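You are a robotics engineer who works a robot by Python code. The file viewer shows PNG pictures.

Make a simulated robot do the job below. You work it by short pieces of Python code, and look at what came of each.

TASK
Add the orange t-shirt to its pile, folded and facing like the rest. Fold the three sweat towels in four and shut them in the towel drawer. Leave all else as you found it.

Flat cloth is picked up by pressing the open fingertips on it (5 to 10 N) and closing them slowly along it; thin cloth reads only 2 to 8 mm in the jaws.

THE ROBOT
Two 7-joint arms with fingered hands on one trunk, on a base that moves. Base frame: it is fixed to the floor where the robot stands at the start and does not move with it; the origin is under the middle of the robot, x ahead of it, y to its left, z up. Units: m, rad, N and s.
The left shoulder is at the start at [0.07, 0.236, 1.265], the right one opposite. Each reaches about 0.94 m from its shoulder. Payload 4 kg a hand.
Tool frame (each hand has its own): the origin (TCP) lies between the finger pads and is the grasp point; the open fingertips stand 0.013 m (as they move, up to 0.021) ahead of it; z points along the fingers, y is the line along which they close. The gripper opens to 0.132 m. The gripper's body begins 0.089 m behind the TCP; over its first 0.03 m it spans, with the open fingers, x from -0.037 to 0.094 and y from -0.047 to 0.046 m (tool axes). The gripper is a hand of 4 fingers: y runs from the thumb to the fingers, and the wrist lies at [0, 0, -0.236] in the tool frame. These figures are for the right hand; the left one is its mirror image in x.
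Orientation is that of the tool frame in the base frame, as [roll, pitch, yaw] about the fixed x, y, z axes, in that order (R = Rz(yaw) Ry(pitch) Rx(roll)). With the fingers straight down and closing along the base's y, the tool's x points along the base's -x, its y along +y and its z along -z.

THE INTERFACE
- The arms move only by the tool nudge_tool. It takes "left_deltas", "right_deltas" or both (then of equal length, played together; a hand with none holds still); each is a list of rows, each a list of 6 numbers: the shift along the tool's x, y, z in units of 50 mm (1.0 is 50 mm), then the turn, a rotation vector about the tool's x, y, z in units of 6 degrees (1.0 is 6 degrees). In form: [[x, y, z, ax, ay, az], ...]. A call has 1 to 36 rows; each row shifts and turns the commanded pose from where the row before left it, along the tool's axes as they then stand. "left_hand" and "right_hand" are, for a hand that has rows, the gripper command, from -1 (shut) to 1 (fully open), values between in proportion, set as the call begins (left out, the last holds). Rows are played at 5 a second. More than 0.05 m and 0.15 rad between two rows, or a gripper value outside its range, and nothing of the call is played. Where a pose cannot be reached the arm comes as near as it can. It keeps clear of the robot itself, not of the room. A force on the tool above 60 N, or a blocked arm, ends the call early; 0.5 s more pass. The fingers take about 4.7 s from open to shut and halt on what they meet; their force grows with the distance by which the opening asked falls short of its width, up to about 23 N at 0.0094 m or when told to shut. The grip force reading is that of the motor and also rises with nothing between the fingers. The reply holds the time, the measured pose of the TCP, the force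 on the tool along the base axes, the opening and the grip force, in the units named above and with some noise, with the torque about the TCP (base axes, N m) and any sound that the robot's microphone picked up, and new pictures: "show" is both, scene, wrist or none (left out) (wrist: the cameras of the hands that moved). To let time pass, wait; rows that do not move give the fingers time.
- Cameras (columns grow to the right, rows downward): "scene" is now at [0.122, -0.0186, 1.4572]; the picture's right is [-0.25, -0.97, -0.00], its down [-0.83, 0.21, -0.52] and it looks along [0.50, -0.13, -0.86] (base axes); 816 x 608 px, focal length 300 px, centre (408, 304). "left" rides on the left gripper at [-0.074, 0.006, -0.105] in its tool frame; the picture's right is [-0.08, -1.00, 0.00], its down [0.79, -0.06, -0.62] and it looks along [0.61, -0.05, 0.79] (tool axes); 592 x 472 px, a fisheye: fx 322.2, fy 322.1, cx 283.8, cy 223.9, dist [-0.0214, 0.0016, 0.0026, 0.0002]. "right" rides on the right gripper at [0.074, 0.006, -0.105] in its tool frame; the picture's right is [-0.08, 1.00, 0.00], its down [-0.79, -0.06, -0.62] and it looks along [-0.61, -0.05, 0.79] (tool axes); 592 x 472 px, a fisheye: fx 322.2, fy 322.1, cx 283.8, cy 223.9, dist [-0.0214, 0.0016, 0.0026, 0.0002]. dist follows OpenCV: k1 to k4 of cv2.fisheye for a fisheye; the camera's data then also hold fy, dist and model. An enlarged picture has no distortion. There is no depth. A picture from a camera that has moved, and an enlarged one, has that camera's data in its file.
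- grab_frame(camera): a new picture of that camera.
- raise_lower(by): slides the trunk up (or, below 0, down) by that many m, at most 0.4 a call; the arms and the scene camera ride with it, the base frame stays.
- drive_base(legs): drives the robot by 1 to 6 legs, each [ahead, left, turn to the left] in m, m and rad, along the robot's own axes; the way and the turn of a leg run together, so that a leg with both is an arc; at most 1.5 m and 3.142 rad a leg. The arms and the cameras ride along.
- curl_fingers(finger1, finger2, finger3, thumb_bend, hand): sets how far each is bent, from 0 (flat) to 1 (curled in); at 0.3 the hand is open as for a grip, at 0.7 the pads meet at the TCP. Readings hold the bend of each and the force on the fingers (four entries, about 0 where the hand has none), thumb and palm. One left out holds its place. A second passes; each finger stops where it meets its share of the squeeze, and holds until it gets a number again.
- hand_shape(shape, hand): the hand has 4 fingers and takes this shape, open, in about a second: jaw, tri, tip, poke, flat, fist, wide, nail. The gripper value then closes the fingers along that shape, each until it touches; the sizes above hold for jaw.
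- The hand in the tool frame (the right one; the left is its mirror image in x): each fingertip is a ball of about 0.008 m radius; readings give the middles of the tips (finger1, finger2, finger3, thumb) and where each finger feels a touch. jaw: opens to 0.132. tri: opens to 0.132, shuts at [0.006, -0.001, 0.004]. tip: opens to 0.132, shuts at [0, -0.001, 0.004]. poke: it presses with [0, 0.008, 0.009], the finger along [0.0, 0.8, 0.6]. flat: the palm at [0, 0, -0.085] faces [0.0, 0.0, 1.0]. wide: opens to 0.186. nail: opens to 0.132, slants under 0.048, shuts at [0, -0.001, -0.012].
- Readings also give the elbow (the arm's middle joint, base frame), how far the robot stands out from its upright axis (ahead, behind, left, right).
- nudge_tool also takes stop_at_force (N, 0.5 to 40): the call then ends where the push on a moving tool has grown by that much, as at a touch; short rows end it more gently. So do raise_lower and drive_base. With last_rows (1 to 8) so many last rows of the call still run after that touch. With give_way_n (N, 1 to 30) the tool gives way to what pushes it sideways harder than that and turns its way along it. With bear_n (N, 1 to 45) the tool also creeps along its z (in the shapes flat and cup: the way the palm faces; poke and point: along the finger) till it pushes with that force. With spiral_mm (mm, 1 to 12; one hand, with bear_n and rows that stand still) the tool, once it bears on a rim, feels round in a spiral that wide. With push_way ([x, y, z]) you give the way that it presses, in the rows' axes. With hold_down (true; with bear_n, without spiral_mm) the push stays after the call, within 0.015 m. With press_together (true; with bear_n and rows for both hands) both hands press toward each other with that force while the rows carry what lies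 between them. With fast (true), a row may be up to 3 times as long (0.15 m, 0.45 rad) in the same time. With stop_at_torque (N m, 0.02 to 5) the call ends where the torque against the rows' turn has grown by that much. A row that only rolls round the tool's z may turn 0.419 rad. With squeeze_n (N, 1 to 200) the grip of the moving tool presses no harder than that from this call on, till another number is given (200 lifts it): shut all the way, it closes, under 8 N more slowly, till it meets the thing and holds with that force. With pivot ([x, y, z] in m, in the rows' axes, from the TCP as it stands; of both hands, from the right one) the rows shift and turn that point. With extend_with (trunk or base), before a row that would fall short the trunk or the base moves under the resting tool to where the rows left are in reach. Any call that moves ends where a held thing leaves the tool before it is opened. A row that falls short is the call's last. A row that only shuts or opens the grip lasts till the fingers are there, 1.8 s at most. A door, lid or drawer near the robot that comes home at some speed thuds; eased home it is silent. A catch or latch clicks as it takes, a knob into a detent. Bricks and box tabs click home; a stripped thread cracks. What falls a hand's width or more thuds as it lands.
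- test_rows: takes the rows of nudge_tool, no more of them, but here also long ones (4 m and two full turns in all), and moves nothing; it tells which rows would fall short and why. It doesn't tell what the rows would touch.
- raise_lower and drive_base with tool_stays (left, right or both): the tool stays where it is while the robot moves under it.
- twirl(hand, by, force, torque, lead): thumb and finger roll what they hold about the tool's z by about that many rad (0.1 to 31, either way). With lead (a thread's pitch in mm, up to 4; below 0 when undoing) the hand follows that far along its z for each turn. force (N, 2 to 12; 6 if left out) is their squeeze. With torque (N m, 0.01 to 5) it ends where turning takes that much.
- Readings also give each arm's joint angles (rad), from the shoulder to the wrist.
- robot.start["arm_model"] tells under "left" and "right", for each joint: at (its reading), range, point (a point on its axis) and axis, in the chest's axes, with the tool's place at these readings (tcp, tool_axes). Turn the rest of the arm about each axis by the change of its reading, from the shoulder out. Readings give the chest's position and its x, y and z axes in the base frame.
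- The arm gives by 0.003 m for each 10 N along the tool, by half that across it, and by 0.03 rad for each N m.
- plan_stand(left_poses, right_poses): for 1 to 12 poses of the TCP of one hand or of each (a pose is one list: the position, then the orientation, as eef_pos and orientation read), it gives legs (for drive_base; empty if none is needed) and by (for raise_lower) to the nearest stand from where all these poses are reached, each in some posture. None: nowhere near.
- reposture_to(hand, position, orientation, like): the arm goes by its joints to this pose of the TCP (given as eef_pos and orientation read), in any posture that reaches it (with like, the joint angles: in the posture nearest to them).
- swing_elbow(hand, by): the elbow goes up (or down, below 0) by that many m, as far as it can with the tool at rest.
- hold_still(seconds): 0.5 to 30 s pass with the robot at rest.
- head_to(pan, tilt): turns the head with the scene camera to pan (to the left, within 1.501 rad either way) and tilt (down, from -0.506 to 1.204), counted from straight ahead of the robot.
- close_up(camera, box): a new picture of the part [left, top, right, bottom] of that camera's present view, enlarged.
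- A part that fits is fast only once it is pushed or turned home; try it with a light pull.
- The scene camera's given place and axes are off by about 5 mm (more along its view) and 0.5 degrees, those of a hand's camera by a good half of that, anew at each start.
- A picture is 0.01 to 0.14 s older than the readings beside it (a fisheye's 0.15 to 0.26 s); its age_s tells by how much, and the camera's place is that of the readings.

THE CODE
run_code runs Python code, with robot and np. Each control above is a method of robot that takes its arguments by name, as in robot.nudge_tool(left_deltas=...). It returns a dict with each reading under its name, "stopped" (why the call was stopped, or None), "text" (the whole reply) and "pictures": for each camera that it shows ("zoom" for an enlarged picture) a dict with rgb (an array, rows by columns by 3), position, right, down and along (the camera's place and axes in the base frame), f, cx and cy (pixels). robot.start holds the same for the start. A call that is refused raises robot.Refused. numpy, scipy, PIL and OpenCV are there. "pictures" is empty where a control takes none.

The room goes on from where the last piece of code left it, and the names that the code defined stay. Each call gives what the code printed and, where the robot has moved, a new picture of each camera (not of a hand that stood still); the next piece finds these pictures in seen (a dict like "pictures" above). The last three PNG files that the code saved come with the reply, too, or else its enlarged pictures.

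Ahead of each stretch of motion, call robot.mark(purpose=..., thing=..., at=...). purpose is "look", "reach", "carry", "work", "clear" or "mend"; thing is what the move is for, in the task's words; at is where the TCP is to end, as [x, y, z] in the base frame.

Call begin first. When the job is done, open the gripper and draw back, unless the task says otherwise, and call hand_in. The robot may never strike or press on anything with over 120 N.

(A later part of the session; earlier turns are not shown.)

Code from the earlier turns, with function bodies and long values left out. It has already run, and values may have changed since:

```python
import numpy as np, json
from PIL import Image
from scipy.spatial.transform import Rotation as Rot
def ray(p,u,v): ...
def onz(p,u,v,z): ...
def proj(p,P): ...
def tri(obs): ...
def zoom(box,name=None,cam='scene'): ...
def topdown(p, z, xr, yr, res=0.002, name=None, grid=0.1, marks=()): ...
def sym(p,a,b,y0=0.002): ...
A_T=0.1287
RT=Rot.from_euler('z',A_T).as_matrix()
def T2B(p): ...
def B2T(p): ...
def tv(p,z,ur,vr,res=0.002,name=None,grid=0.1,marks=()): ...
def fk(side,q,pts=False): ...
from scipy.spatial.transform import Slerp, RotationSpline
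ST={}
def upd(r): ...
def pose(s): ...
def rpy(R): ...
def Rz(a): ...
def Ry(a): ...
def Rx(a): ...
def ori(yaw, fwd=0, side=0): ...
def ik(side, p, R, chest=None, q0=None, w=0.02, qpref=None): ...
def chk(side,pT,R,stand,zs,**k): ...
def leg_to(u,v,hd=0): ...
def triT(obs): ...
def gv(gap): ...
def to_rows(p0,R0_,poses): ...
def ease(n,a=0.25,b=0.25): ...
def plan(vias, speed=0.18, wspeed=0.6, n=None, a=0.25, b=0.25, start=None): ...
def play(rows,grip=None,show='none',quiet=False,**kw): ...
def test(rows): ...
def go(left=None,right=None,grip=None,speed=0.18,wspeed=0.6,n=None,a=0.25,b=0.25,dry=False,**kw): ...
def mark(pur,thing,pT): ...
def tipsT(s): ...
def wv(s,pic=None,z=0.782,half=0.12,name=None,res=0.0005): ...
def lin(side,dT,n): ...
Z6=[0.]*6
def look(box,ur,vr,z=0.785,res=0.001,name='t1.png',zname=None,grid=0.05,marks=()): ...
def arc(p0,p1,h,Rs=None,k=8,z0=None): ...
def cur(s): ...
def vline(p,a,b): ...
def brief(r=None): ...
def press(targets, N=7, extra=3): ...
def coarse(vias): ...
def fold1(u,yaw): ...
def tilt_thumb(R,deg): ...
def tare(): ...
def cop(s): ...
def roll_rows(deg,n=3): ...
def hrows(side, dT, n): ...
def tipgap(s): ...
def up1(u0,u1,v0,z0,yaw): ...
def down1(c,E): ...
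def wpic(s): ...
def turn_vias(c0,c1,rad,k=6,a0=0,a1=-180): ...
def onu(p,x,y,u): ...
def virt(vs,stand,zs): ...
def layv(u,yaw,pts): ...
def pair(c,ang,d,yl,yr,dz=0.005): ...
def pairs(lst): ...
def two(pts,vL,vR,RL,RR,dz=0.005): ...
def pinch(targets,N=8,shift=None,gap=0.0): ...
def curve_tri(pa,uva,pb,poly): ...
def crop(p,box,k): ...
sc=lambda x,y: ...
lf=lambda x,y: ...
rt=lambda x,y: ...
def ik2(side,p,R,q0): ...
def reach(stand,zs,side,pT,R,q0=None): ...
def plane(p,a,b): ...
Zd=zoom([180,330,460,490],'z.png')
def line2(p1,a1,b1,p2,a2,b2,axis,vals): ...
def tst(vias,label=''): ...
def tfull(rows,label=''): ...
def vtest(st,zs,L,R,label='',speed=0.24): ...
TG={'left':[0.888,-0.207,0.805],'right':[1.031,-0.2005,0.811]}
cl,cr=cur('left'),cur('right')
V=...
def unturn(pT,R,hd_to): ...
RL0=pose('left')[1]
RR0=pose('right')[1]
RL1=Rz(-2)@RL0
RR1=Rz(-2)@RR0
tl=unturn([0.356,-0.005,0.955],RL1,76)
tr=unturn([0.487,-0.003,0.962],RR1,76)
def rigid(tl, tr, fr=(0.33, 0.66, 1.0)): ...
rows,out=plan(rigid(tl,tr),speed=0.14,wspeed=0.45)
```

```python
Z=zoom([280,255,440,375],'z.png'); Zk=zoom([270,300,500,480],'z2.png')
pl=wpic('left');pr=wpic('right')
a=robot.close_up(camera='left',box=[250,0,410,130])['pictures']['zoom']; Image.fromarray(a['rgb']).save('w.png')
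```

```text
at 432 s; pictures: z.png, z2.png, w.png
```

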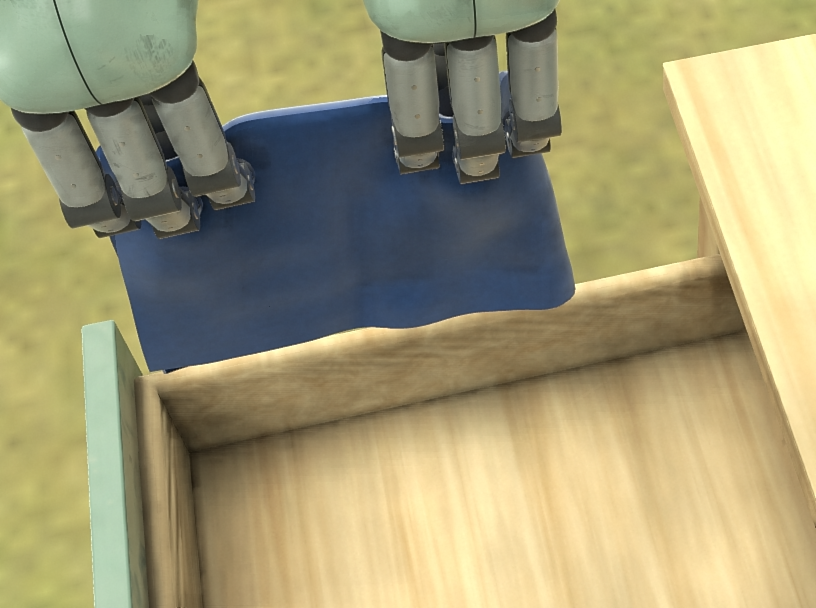

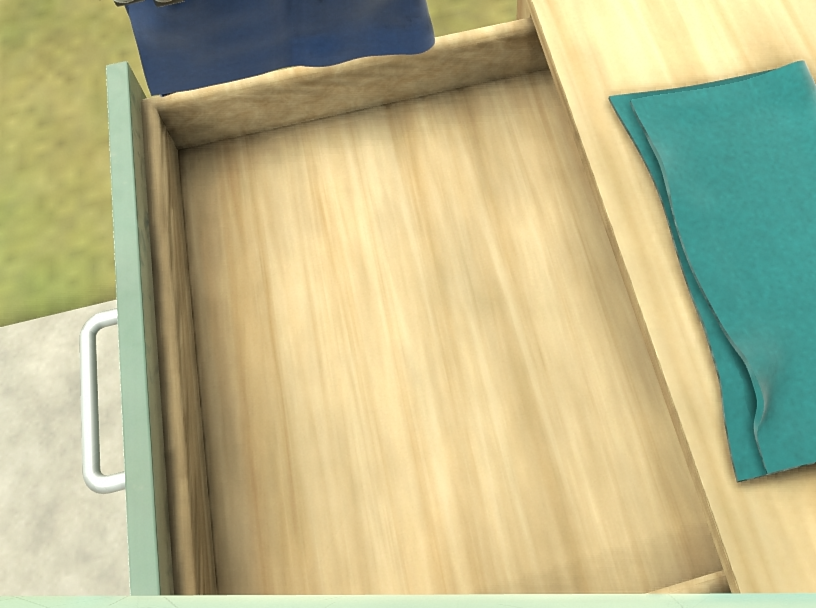

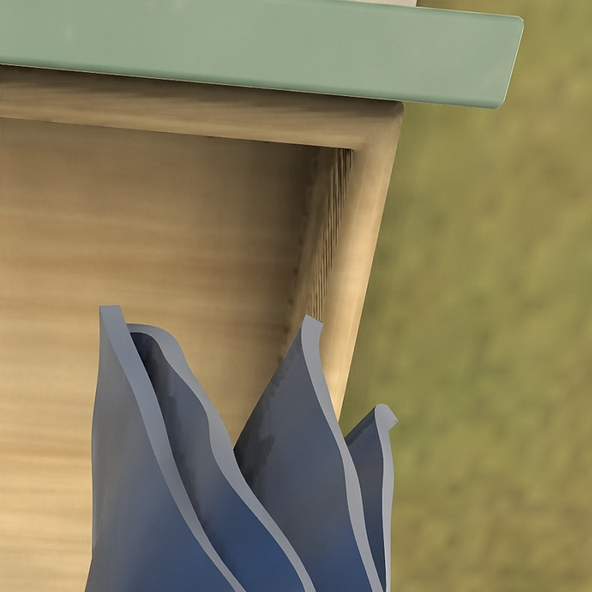

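```python
print('towel corner',triT([(Z,150,372),(a,108,306)]))
print('panel top outer',triT([(Z,82,326),(a,522,17)]),'inner',triT([(Z,114,320),(a,502,108)]))
print('rim inner corner',triT([(Z,157,391),(a,354,149)]))
print('floor corner',triT([(Z,190,451),(a,316,146)]), triT([(Z,190,451),(Zd,110,416)]))
print('right bottom corner',triT([(Z,572,298),(pr,287,50)]))
for q,xy in [(a,(313,318)),(a,(390,415)),(pr,(192,87))]: print(B2T(onz(q,*xy,0.84)).round(3))
print('table edge', [B2T(onz(Z,*xy,0.78)).round(3) for xy in [(664,64),(816,470)]])
tv(pr,0.786,(0.45,0.7),(-0.35,0.2),0.001,'t1.png',0.05);
```

```text
towel corner (array([ 0.3179, -0.012 ,  0.8389]), array([0.0001, 0.0001]))
panel top outer (array([0.2663, 0.0807, 0.7576]), array([0.0004, 0.0004])) inner (array([0.2828, 0.0822, 0.7552]), array([0.0001, 0.0001]))
rim inner corner (array([0.2949, 0.0531, 0.7218]), array([0.0002, 0.0002]))
floor corner (array([0.2972, 0.0513, 0.6551]), array([0.0007, 0.0007])) (array([0.3044, 0.0274, 0.6945]), array([0.0001, 0.0001]))
right bottom corner (array([ 0.5226, -0.0087,  0.8168]), array([0.0036, 0.0036]))
[0.317 0.03  0.84 ]
[0.334 0.05  0.84 ]
[0.512 0.06  0.84 ]
table edge [array([0.613, 0.165, 0.78 ]), array([ 0.616, -0.111,  0.78 ])]
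at 432 s; pictures: t1.png
```

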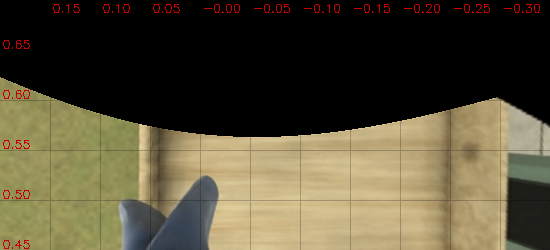

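```python
RLc=pose('left')[1];RRc=pose('right')[1]
def tw(R,deg): return RT@Rx(deg)@RT.T@R   # lean fingers to +v
pts=[(-0.021,0.87,0),(-0.021,0.79,0),(-0.04,0.76,2),(-0.08,0.728,6),(-0.12,0.70,10),(-0.138,0.69,12)]
V={'left':[([0.363,v,z],tw(RLc,t)) for v,z,t in pts],'right':[([0.492,v+0.002,z+0.007],tw(RRc,t)) for v,z,t in pts]}
rows,out=plan(V,speed=0.10,b=0.3)
if tfull(rows):
    mark('carry','blue sweat towel',[0.363,-0.138,0.69])
    r=play(rows); print(tipgap('left'),tipgap('right'))
    Z=zoom([280,290,480,470],'z.png')
```

```text
22 | every row is in reach
l T [ 0.364 -0.138  0.69 ] yaw -91 z [ 0.05  0.18 -0.98] F [2.  0.6 0.6] gap 0.0053 gf 23.0 ff [0.0, 0.0, 0.1, 0.0] elb [ 0.12 -0.1   1.15] q [ 1.3   0.58 -2.15  1.98 -0.9  -0.67 -0.05]
r T [ 0.493 -0.135  0.697] yaw -90 z [-0.04  0.2  -0.98] F [-2.   0.5 -0.1] gap 0.0026 gf 23.1 ff [0.1, 0.1, 0.0, 0.0] elb [ 0.74 -0.21  1.18] q [ 1.41  0.03 -2.22  1.67 -0.84 -0.41 -0.22]
base T [ 0.417 -0.546] hd 75.5 chest z 1.25 t 438.0
0.0234 0.0219
at 438 s; pictures: scene, right, left, z.png
```

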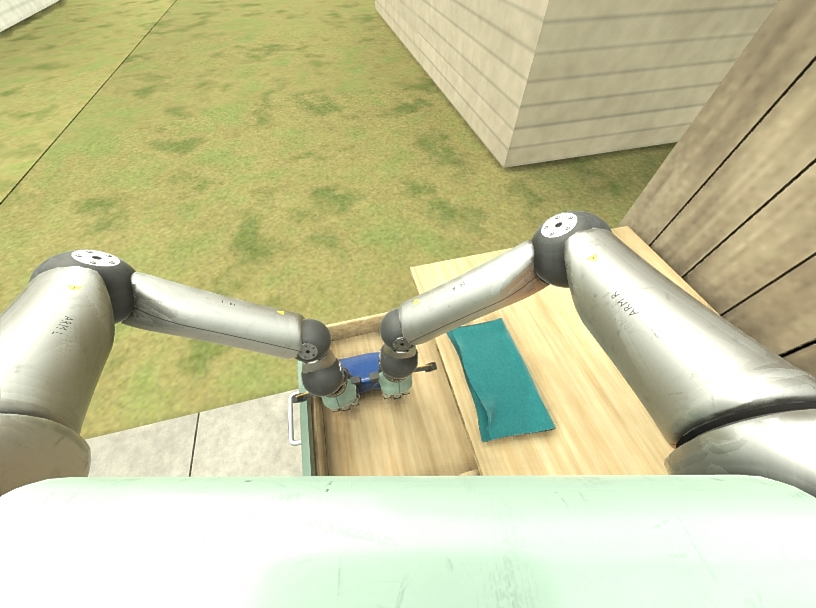

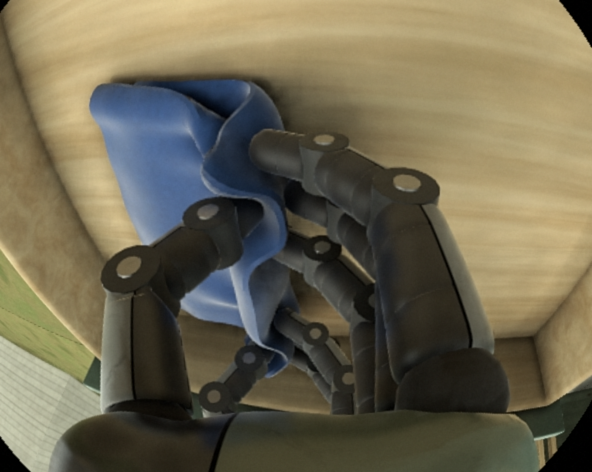

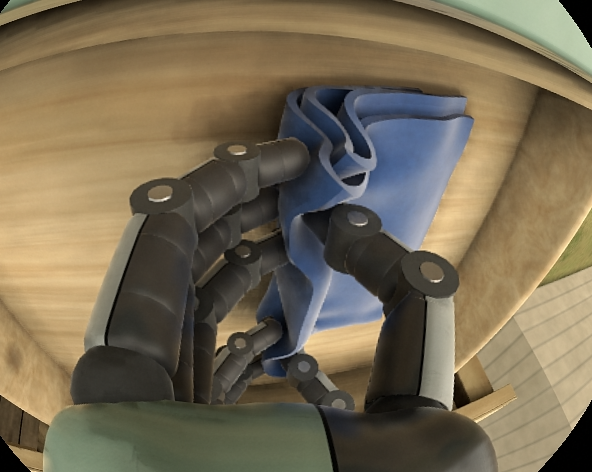

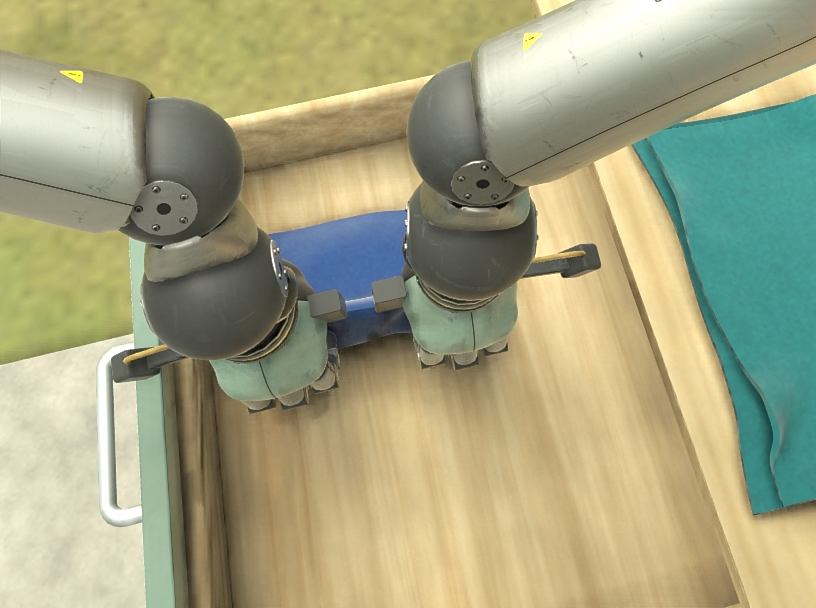

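```python
mark('clear','blue sweat towel',[0.38,-0.21,0.84])
rows={s:[Z6]+lin(s,[0,-0.045,0],7) for s in('left','right')}
st={s:(pose(s)[0]+T2B([0,-0.045,0]),pose(s)[1]) for s in rows}
V={'left':[([0.364,-0.205,0.697],None),([0.366,-0.218,0.74],tw(RLc,6)),([0.38,-0.21,0.84],ori(-90,3))],'right':[([0.493,-0.203,0.704],None),([0.493,-0.216,0.747],tw(RRc,6)),([0.50,-0.21,0.847],ori(270,-3))]}
r2,_=plan(V,speed=0.13,a=0.1,start=st)
rows={s:rows[s]+r2[s] for s in rows}
if tfull(rows):
    r=play(rows,grip={'left':0.052,'right':0.052})
    Z=zoom([280,290,480,470],'z.png')
```

```text
16 | every row is in reach
l T [ 0.379 -0.211  0.839] yaw -90 z [ 0.05  0.01 -1.  ] F [0.6 0.5 0.5] gap 0.0519 gf 0.2 ff [0.0, 0.1, 0.1, 0.0] elb [ 0.13 -0.08  1.23] q [ 1.54  0.57 -1.96  2.38 -1.26 -0.34  0.44]
r T [ 0.501 -0.21   0.848] yaw -90 z [-0.05  0.01 -1.  ] F [-0.5  0.3  0.2] gap 0.0524 gf 0.0 ff [0.1, 0.0, 0.1, 0.0] elb [ 0.77 -0.21  1.28] q [ 1.68  0.14 -1.99  2.08 -1.12 -0.11  0.07]
base T [ 0.417 -0.546] hd 75.5 chest z 1.2515 t 442.3
at 442 s; pictures: scene, right, left, z.png
```

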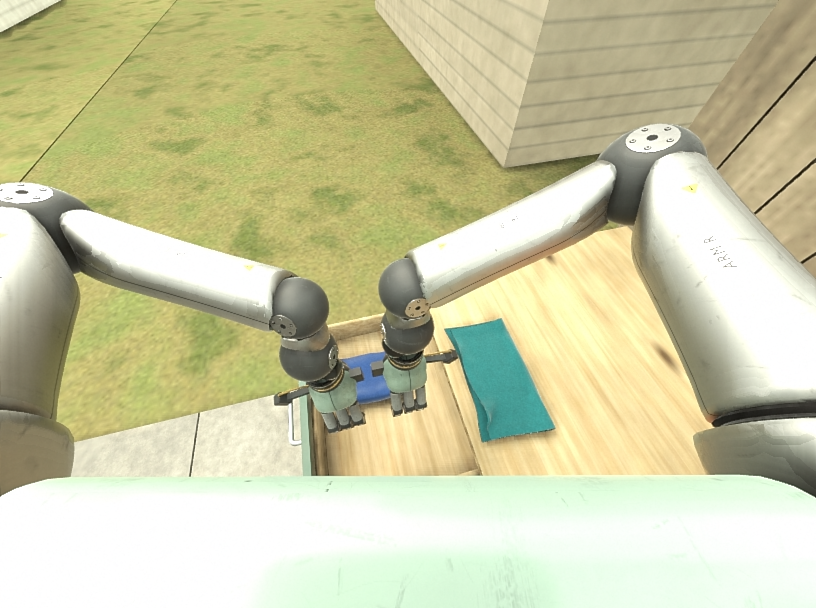

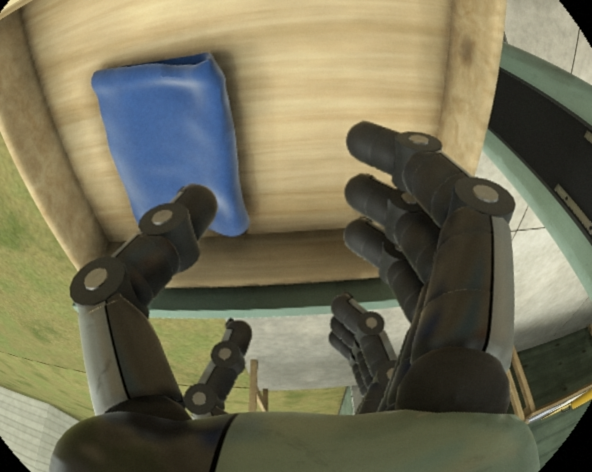

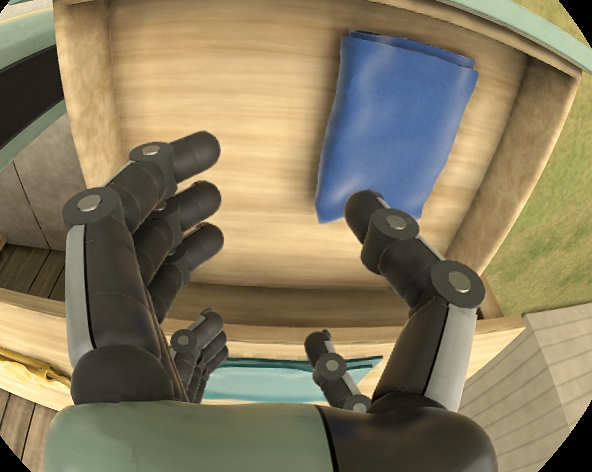

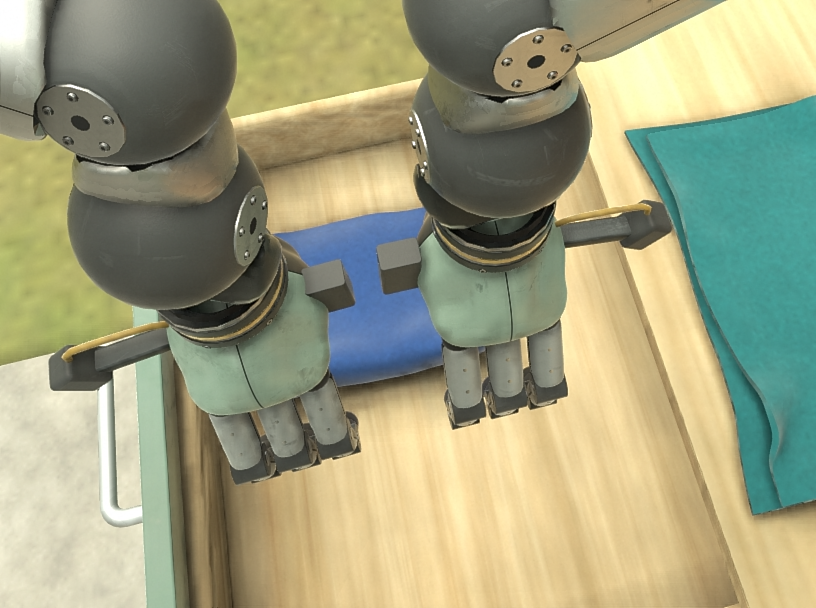

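```python
a=robot.close_up(camera='left',box=[290,10,500,240])['pictures']['zoom']; Image.fromarray(a['rgb']).save('w.png')
tv([wpic('right'),wpic('left'),a],0.66,(0.27,0.62),(-0.42,0.1),0.0007,'t2.png',0.05)
p,Z=look(None,(0.58,0.86),(-0.42,0.0),z=0.788,res=0.0005)
```

```text
at 442 s; pictures: w.png, t2.png, t1.png
```

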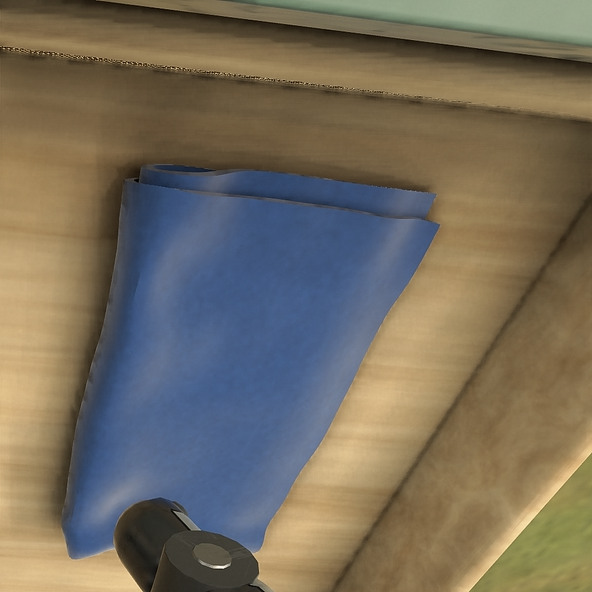

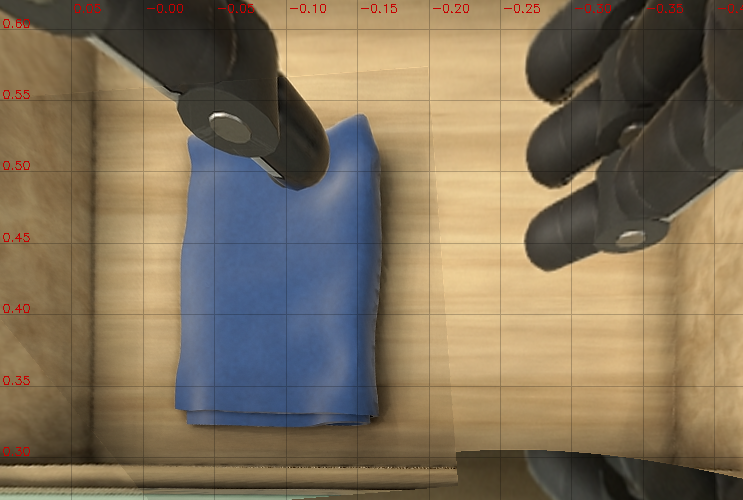

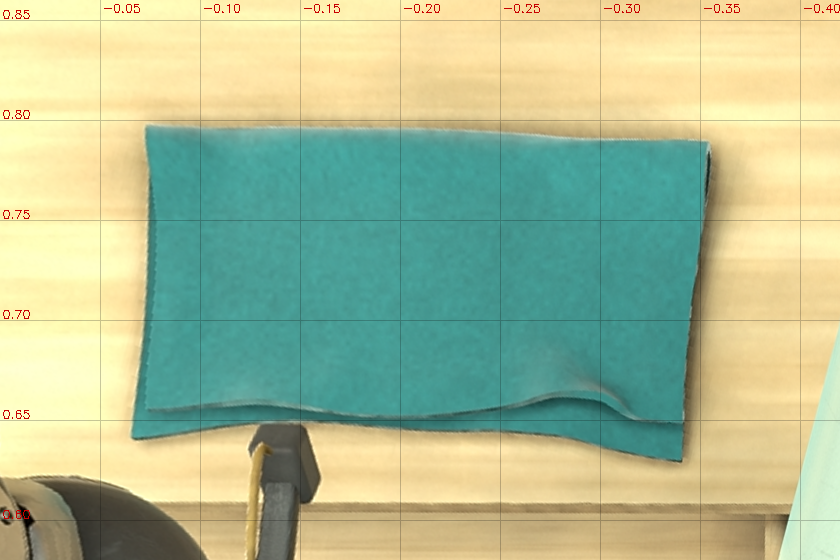

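```python
RLt=ori(-93,4.5);RRt=ori(267,-4.5)
V={'left':[([0.50,-0.209,0.875],ori(-91,4)),([0.673,-0.207,0.855],RLt)],'right':[([0.618,-0.21,0.882],ori(269,-4)),([0.786,-0.211,0.862],RRt)]}
rows,out=plan(V,speed=0.18)
V2={'left':V['left']+[([0.673,-0.207,0.785],RLt)],'right':V['right']+[([0.786,-0.211,0.792],RRt)]}
if tfull(plan(V2,speed=0.18)[0]) and tfull(rows):
    mark('reach','teal sweat towel',[0.673,-0.207,0.855])
    r=play(rows)
    pl=wpic('left'); pr=wpic('right')
    tv(pl,0.788,(0.58,0.86),(-0.42,0.0),0.0005,'t1.png',0.05,tipsT('left')); tv(pr,0.795,(0.58,0.86),(-0.42,0.0),0.0005,'t2.png',0.05,tipsT('right'))
    Z=zoom([400,250,600,450],'z.png')
```

```text
14 | every row is in reach
 11 | every row is in reach
l T [ 0.675 -0.208  0.855] yaw -93 z [ 0.08 -0.   -1.  ] F [0.5 0.4 0.6] gap 0.0519 gf 0.1 ff [0.1, 0.0, 0.0, 0.1] elb [ 0.39 -0.12  1.25] q [ 1.59 -0.2  -1.85  1.56 -1.21 -0.01  0.39]
r T [ 0.785 -0.209  0.86 ] yaw -93 z [-0.08 -0.01 -1.  ] F [-0.6  0.4  0.2] gap 0.0524 gf 0.1 ff [0.0, 0.0, 0.1, 0.1] elb [ 0.98 -0.4   1.29] q [ 1.83  0.97 -2.18  2.12 -1.11 -0.01 -0.69]
base T [ 0.417 -0.546] hd 75.5 chest z 1.2492 t 445.6
at 446 s; pictures: scene, right, left, t1.png, t2.png, z.png
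```

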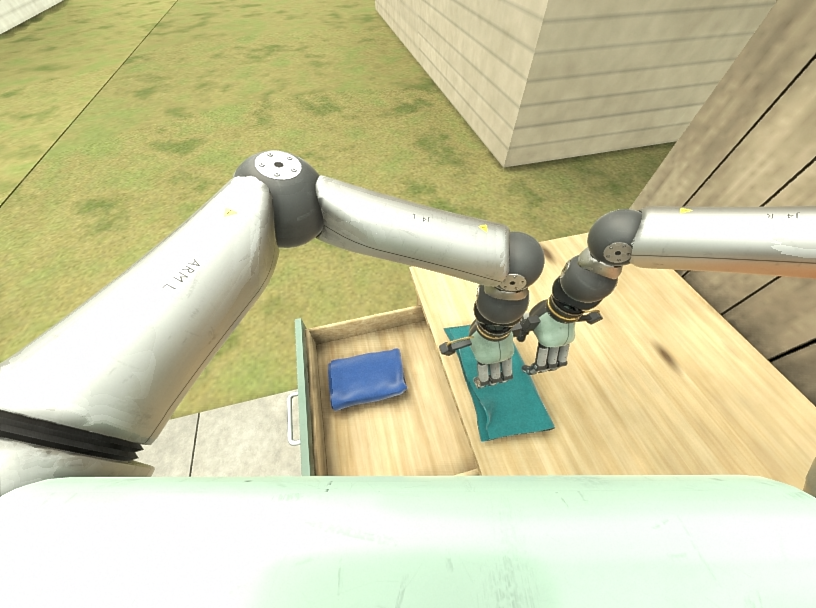

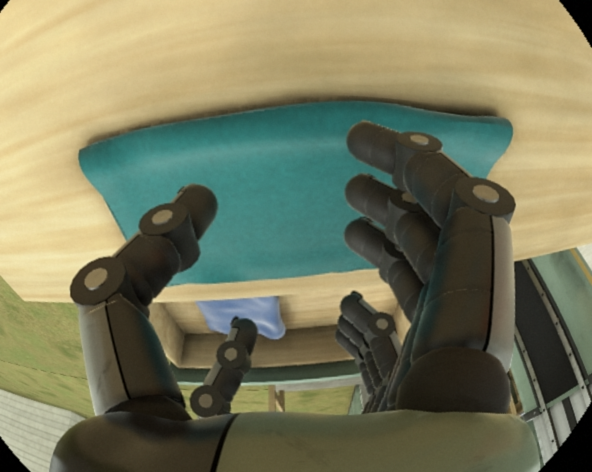

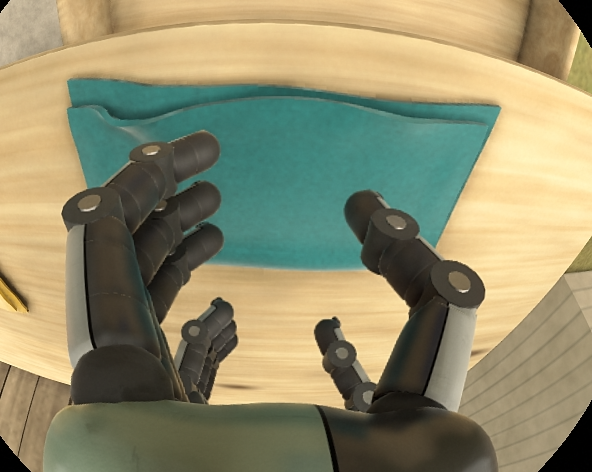

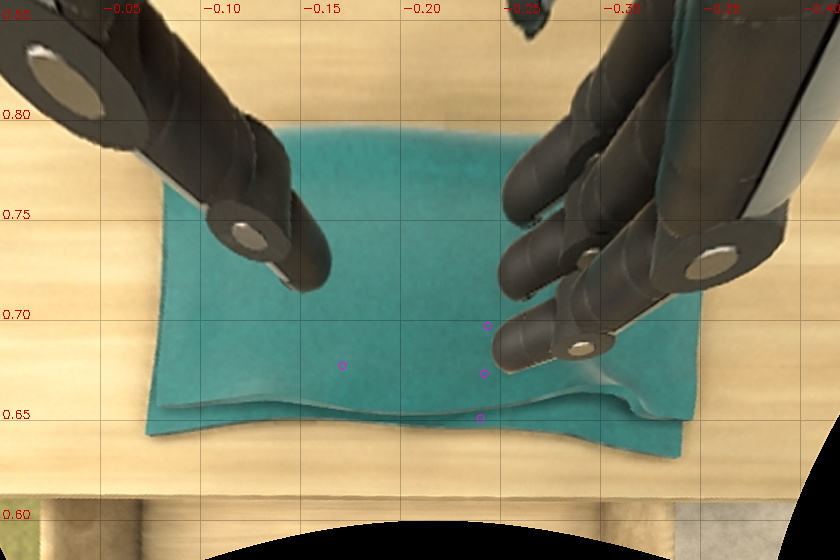

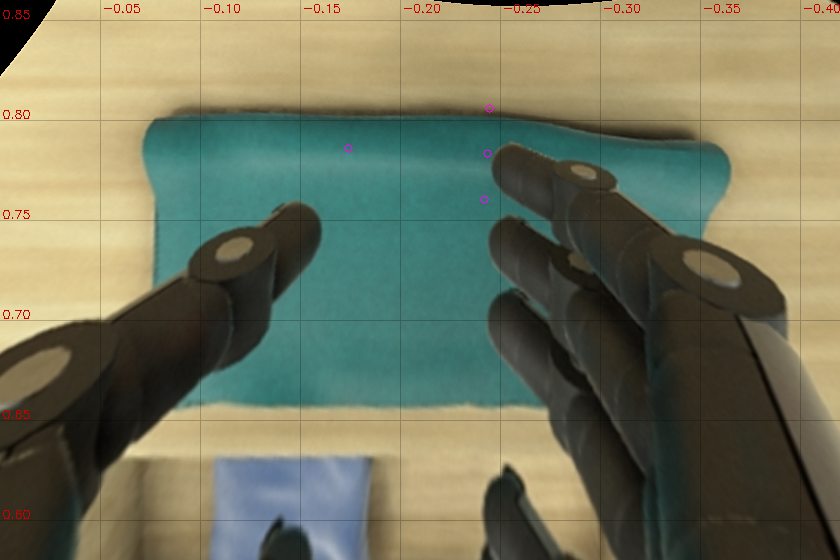

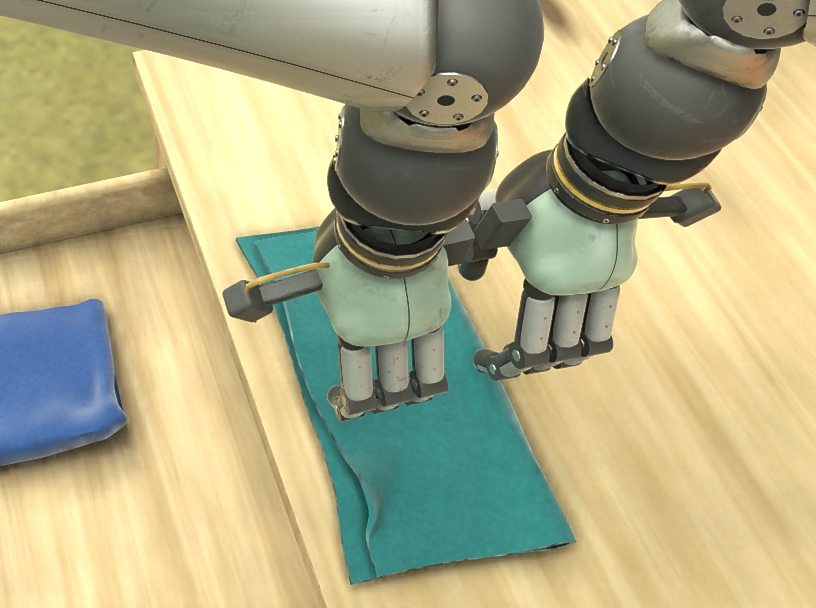

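```python
TG={'left':[0.674,-0.2125,0.805],'right':[0.781,-0.2145,0.812]}
if tfull({s:lin(s,np.array(t)-cur(s)-[0,0,0.015],5) for s,t in TG.items()}):
    mark('reach','teal sweat towel',[0.674,-0.2125,0.797])
    r=pinch(TG,N=8)
```

```text
5 | every row is in reach
l T [ 0.674 -0.213  0.798] yaw -93 z [ 0.08 -0.01 -1.  ] F [-0.3  0.8  7.3] gap 0.0517 gf 0.1 ff [0.0, 0.0, 0.0, 0.0] elb [ 0.4  -0.13  1.21] q [ 1.5  -0.24 -1.95  1.48 -1.13 -0.06  0.35]
r T [ 0.78  -0.215  0.802] yaw -93 z [-0.08 -0.   -1.  ] F [0.5 0.1 5.2] gap 0.0521 gf 0.1 ff [0.0, 0.0, 0.0, 0.1] elb [ 0.98 -0.39  1.25] q [ 1.66  0.94 -2.17  2.05 -1.02 -0.12 -0.74]
base T [ 0.417 -0.546] hd 75.5 chest z 1.2497 t 448.9
cop {'left': array([-5.000e-03,  1.400e-02,  6.741e+00]), 'right': array([ 5.000e-03, -8.000e-03,  5.068e+00])}
l T [ 0.676 -0.213  0.798] yaw -93 z [ 0.08 -0.   -1.  ] F [4.4 0.6 7.3] gap 0.0051 gf 23.2 ff [0.0, 0.1, 0.0, 0.1] elb [ 0.4  -0.13  1.21] q [ 1.5  -0.24 -1.95  1.48 -1.12 -0.07  0.35]
r T [ 0.778 -0.213  0.803] yaw -93 z [-0.09 -0.   -1.  ] F [-3.1  0.   8.1] gap 0.0062 gf 23.2 ff [0.0, 0.0, 0.0, 0.0] elb [ 0.98 -0.39  1.25] q [ 1.66  0.94 -2.16  2.04 -1.02 -0.12 -0.75]
base T [ 0.417 -0.546] hd 75.5 chest z 1.2496 t 455.2
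{'left': 0.024, 'right': 0.0239}
at 455 s; pictures: scene, right, left
```

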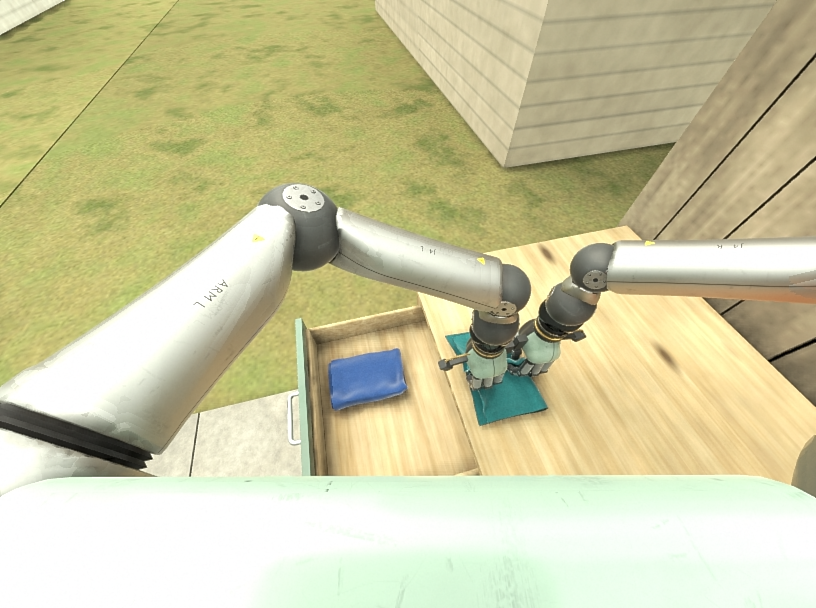

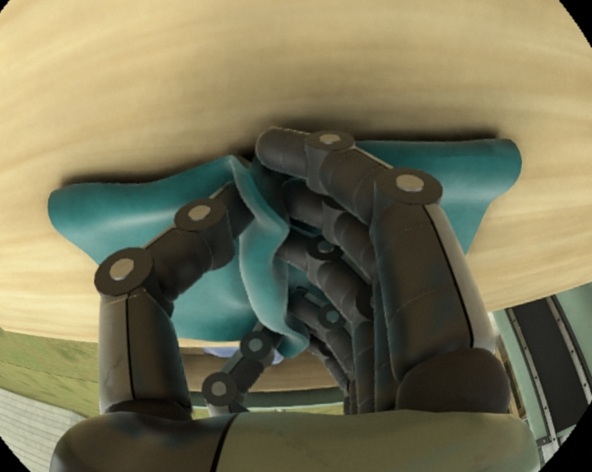

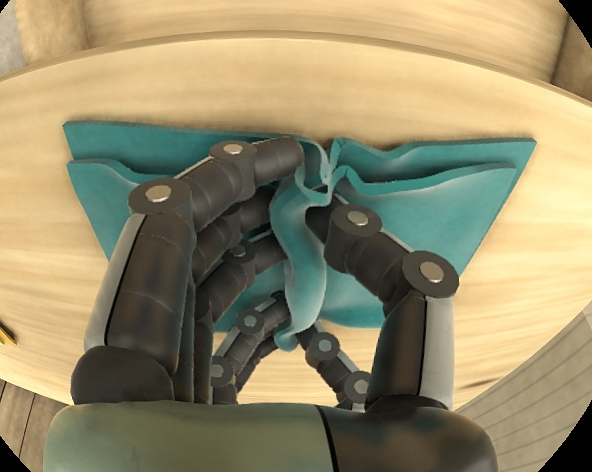

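```python
cl,cr=cur('left'),cur('right')
def tu(R,deg): return RT@Ry(-deg)@RT.T@R  # lean fingers to +u
def yw(R,deg): return Rz(deg)@R
RLa=tu(pose('left')[1],1.2);RRa=tu(pose('right')[1],-1.2)
mark('work','teal sweat towel',[0.381,-0.03,0.93])
V={'left':[(cl+[0.002,0,0.02],None),(cl+[0.002,0,0.10],RLa),([0.65,-0.20,0.965],RLa),([0.50,-0.11,0.965],yw(RLa,2)),([0.381,-0.025,0.93],yw(RLa,3))],
   'right':[(cr+[-0.002,0,0.018],None),(cr+[-0.003,0,0.10],RRa),([0.747,-0.20,0.97],RRa),([0.597,-0.107,0.971],yw(RRa,2)),([0.478,-0.021,0.936],yw(RRa,3))]}
rows,out=plan(V,speed=0.115)
if tfull(rows):
    r=play(rows); print(tipgap('left'),tipgap('right'))
    Z=zoom([280,255,480,435],'z.png')
```

```text
29 | every row is in reach
l T [ 0.379 -0.025  0.929] yaw -90 z [ 0.1   0.   -0.99] F [0.9 0.5 0.4] gap 0.0044 gf 23.3 ff [0.1, 0.0, 0.0, 0.0] elb [ 0.09 -0.1   1.32] q [ 1.88  0.69 -2.01  1.96 -1.16  0.13 -0.07]
r T [ 0.479 -0.022  0.931] yaw -90 z [-0.1  -0.01 -0.99] F [-1.1  0.4  0.1] gap 0.0055 gf 22.8 ff [0.0, 0.0, 0.1, 0.0] elb [ 0.72 -0.2   1.32] q [ 1.82  0.   -1.96  1.43 -1.12  0.35 -0.36]
base T [ 0.417 -0.546] hd 75.5 chest z 1.2498 t 462.2
0.0243 0.0254
at 463 s; pictures: scene, right, left, z.png
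```

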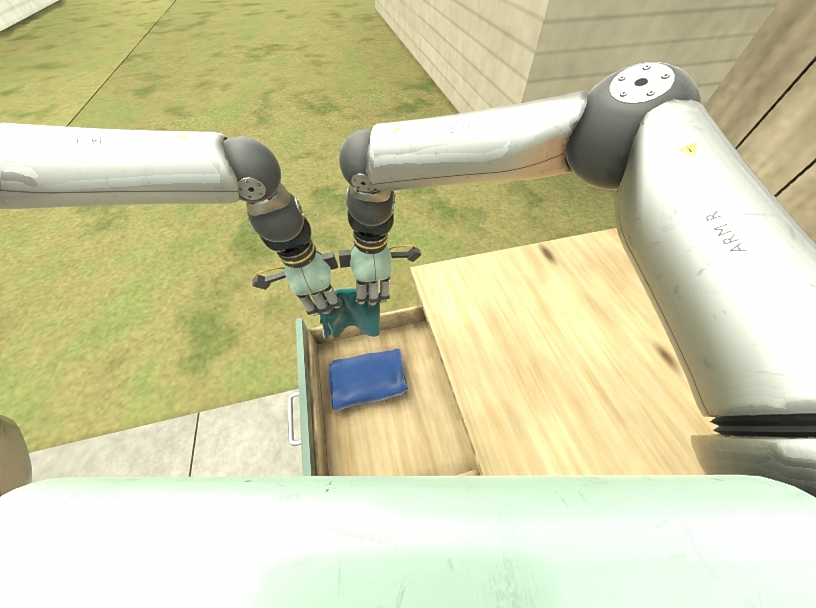

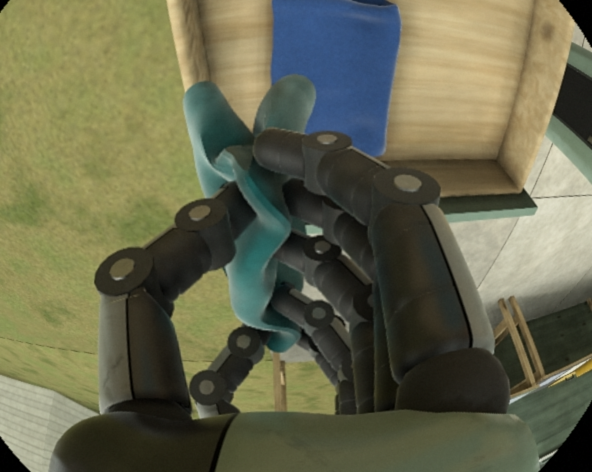

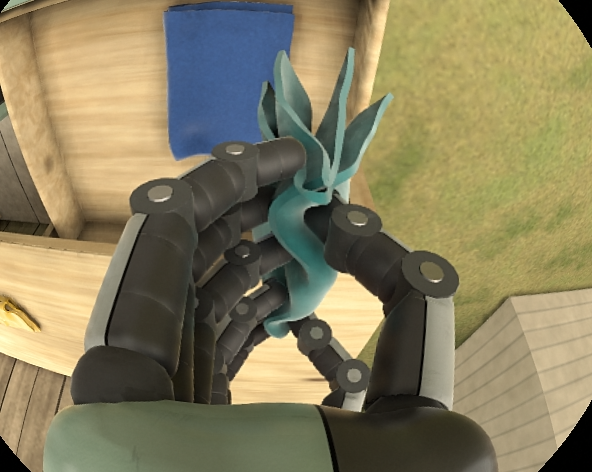

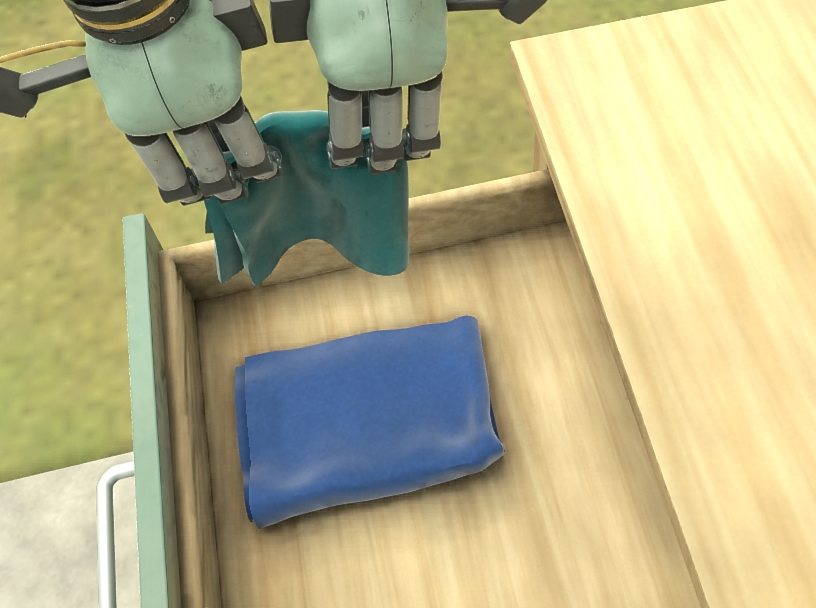

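```python
RLc=pose('left')[1];RRc=pose('right')[1]
pts=[(-0.025,0.87,0),(-0.022,0.825,4),(-0.008,0.796,11),(-0.022,0.777,12),(-0.056,0.762,12),(-0.092,0.735,12),(-0.118,0.713,12),(-0.129,0.706,12)]
V={'left':[([0.378,v,z],tw(RLc,t)) for v,z,t in pts],'right':[([0.482,v+0.003,z+0.005],tw(RRc,t)) for v,z,t in pts]}
rows,out=plan(V,speed=0.09,b=0.3)
if tfull(rows):
    mark('carry','teal sweat towel',[0.378,-0.129,0.706])
    r=play(rows); print(tipgap('left'),tipgap('right'))
    Z=zoom([280,290,480,470],'z.png')
```

```text
22 | every row is in reach
l T [ 0.378 -0.128  0.705] yaw -90 z [ 0.1   0.21 -0.97] F [2.3 0.6 1.1] gap 0.0044 gf 23.2 ff [0.0, 0.0, 0.0, 0.0] elb [ 0.12 -0.1   1.17] q [ 1.35  0.59 -2.18  2.01 -0.83 -0.68 -0.06]
r T [ 0.482 -0.126  0.711] yaw -90 z [-0.1   0.19 -0.98] F [-2.4  0.8 -0.3] gap 0.0057 gf 22.8 ff [0.0, 0.0, 0.0, 0.0] elb [ 0.74 -0.21  1.19] q [ 1.44  0.05 -2.2   1.7  -0.8  -0.38 -0.26]
base T [ 0.417 -0.546] hd 75.5 chest z 1.2501 t 467.6
0.0238 0.0238
at 468 s; pictures: scene, right, left, z.png
```

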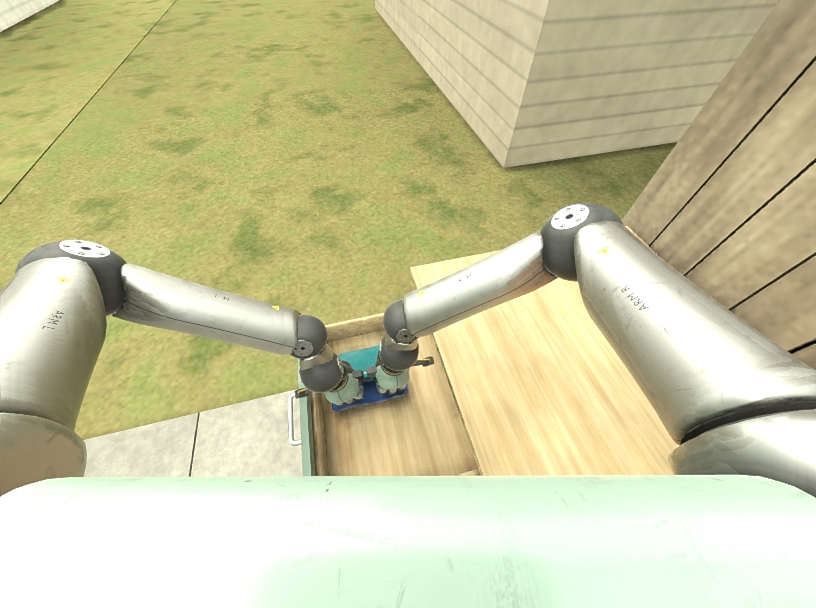

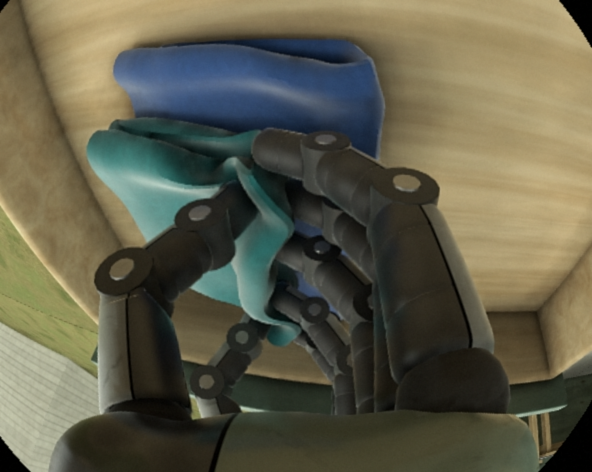

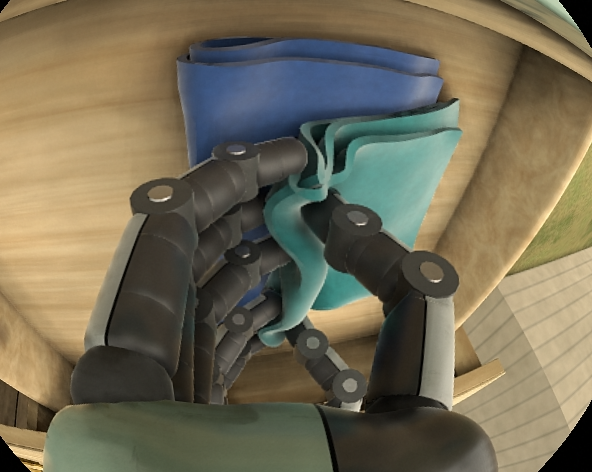

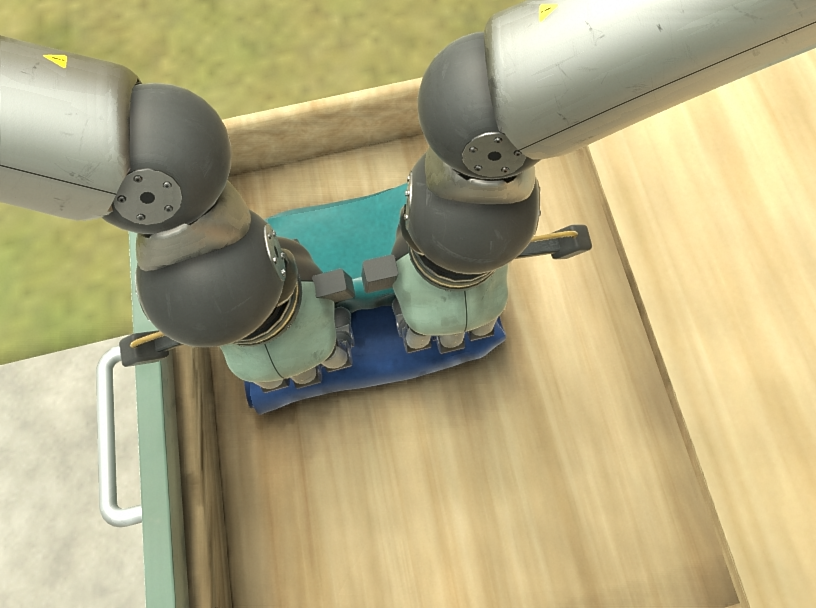

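```python
mark('clear','teal sweat towel',[0.37,-0.22,0.88])
rows={s:lin(s,[0,-0.012,0],2)+lin(s,[0,-0.04,0.006],7) for s in('left','right')}
st={s:(pose(s)[0]+T2B([0,-0.052,0.006]),pose(s)[1]) for s in rows}
V={'left':[([0.378,-0.198,0.722],None),([0.376,-0.21,0.76],tw(RLc,6)),([0.36,-0.22,0.88],ori(-90,2))],'right':[([0.483,-0.195,0.727],None),([0.486,-0.207,0.765],tw(RRc,6)),([0.50,-0.22,0.886],ori(270,-2))]}
r2,_=plan(V,speed=0.14,a=0.1,start=st)
rows={s:rows[s]+r2[s] for s in rows}
if tfull(rows):
    r=play(rows,grip={'left':0.052,'right':0.052})
    a=robot.close_up(camera='left',box=[290,10,500,240])['pictures']['zoom'];b=robot.close_up(camera='right',box=[70,20,280,250])['pictures']['zoom']; Image.fromarray(np.hstack([a['rgb'],b['rgb']])).save('w.png')
```

```text
17 | every row is in reach
l T [ 0.36 -0.22  0.88] yaw -90 z [ 0.03  0.   -1.  ] F [0.4 0.8 0.8] gap 0.0526 gf 0.1 ff [0.0, 0.1, 0.0, 0.1] elb [ 0.12 -0.09  1.28] q [ 1.72  0.59 -2.    2.5  -1.23 -0.22  0.53]
r T [ 0.501 -0.221  0.885] yaw -90 z [-0.04  0.   -1.  ] F [-0.8  0.3  0.2] gap 0.053 gf 0.1 ff [0.1, 0.0, 0.0, 0.0] elb [ 0.77 -0.21  1.31] q [ 1.77  0.15 -1.94  2.16 -1.14 -0.03  0.14]
base T [ 0.417 -0.546] hd 75.5 chest z 1.2507 t 471.6
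at 472 s; pictures: scene, right, left, w.png
```

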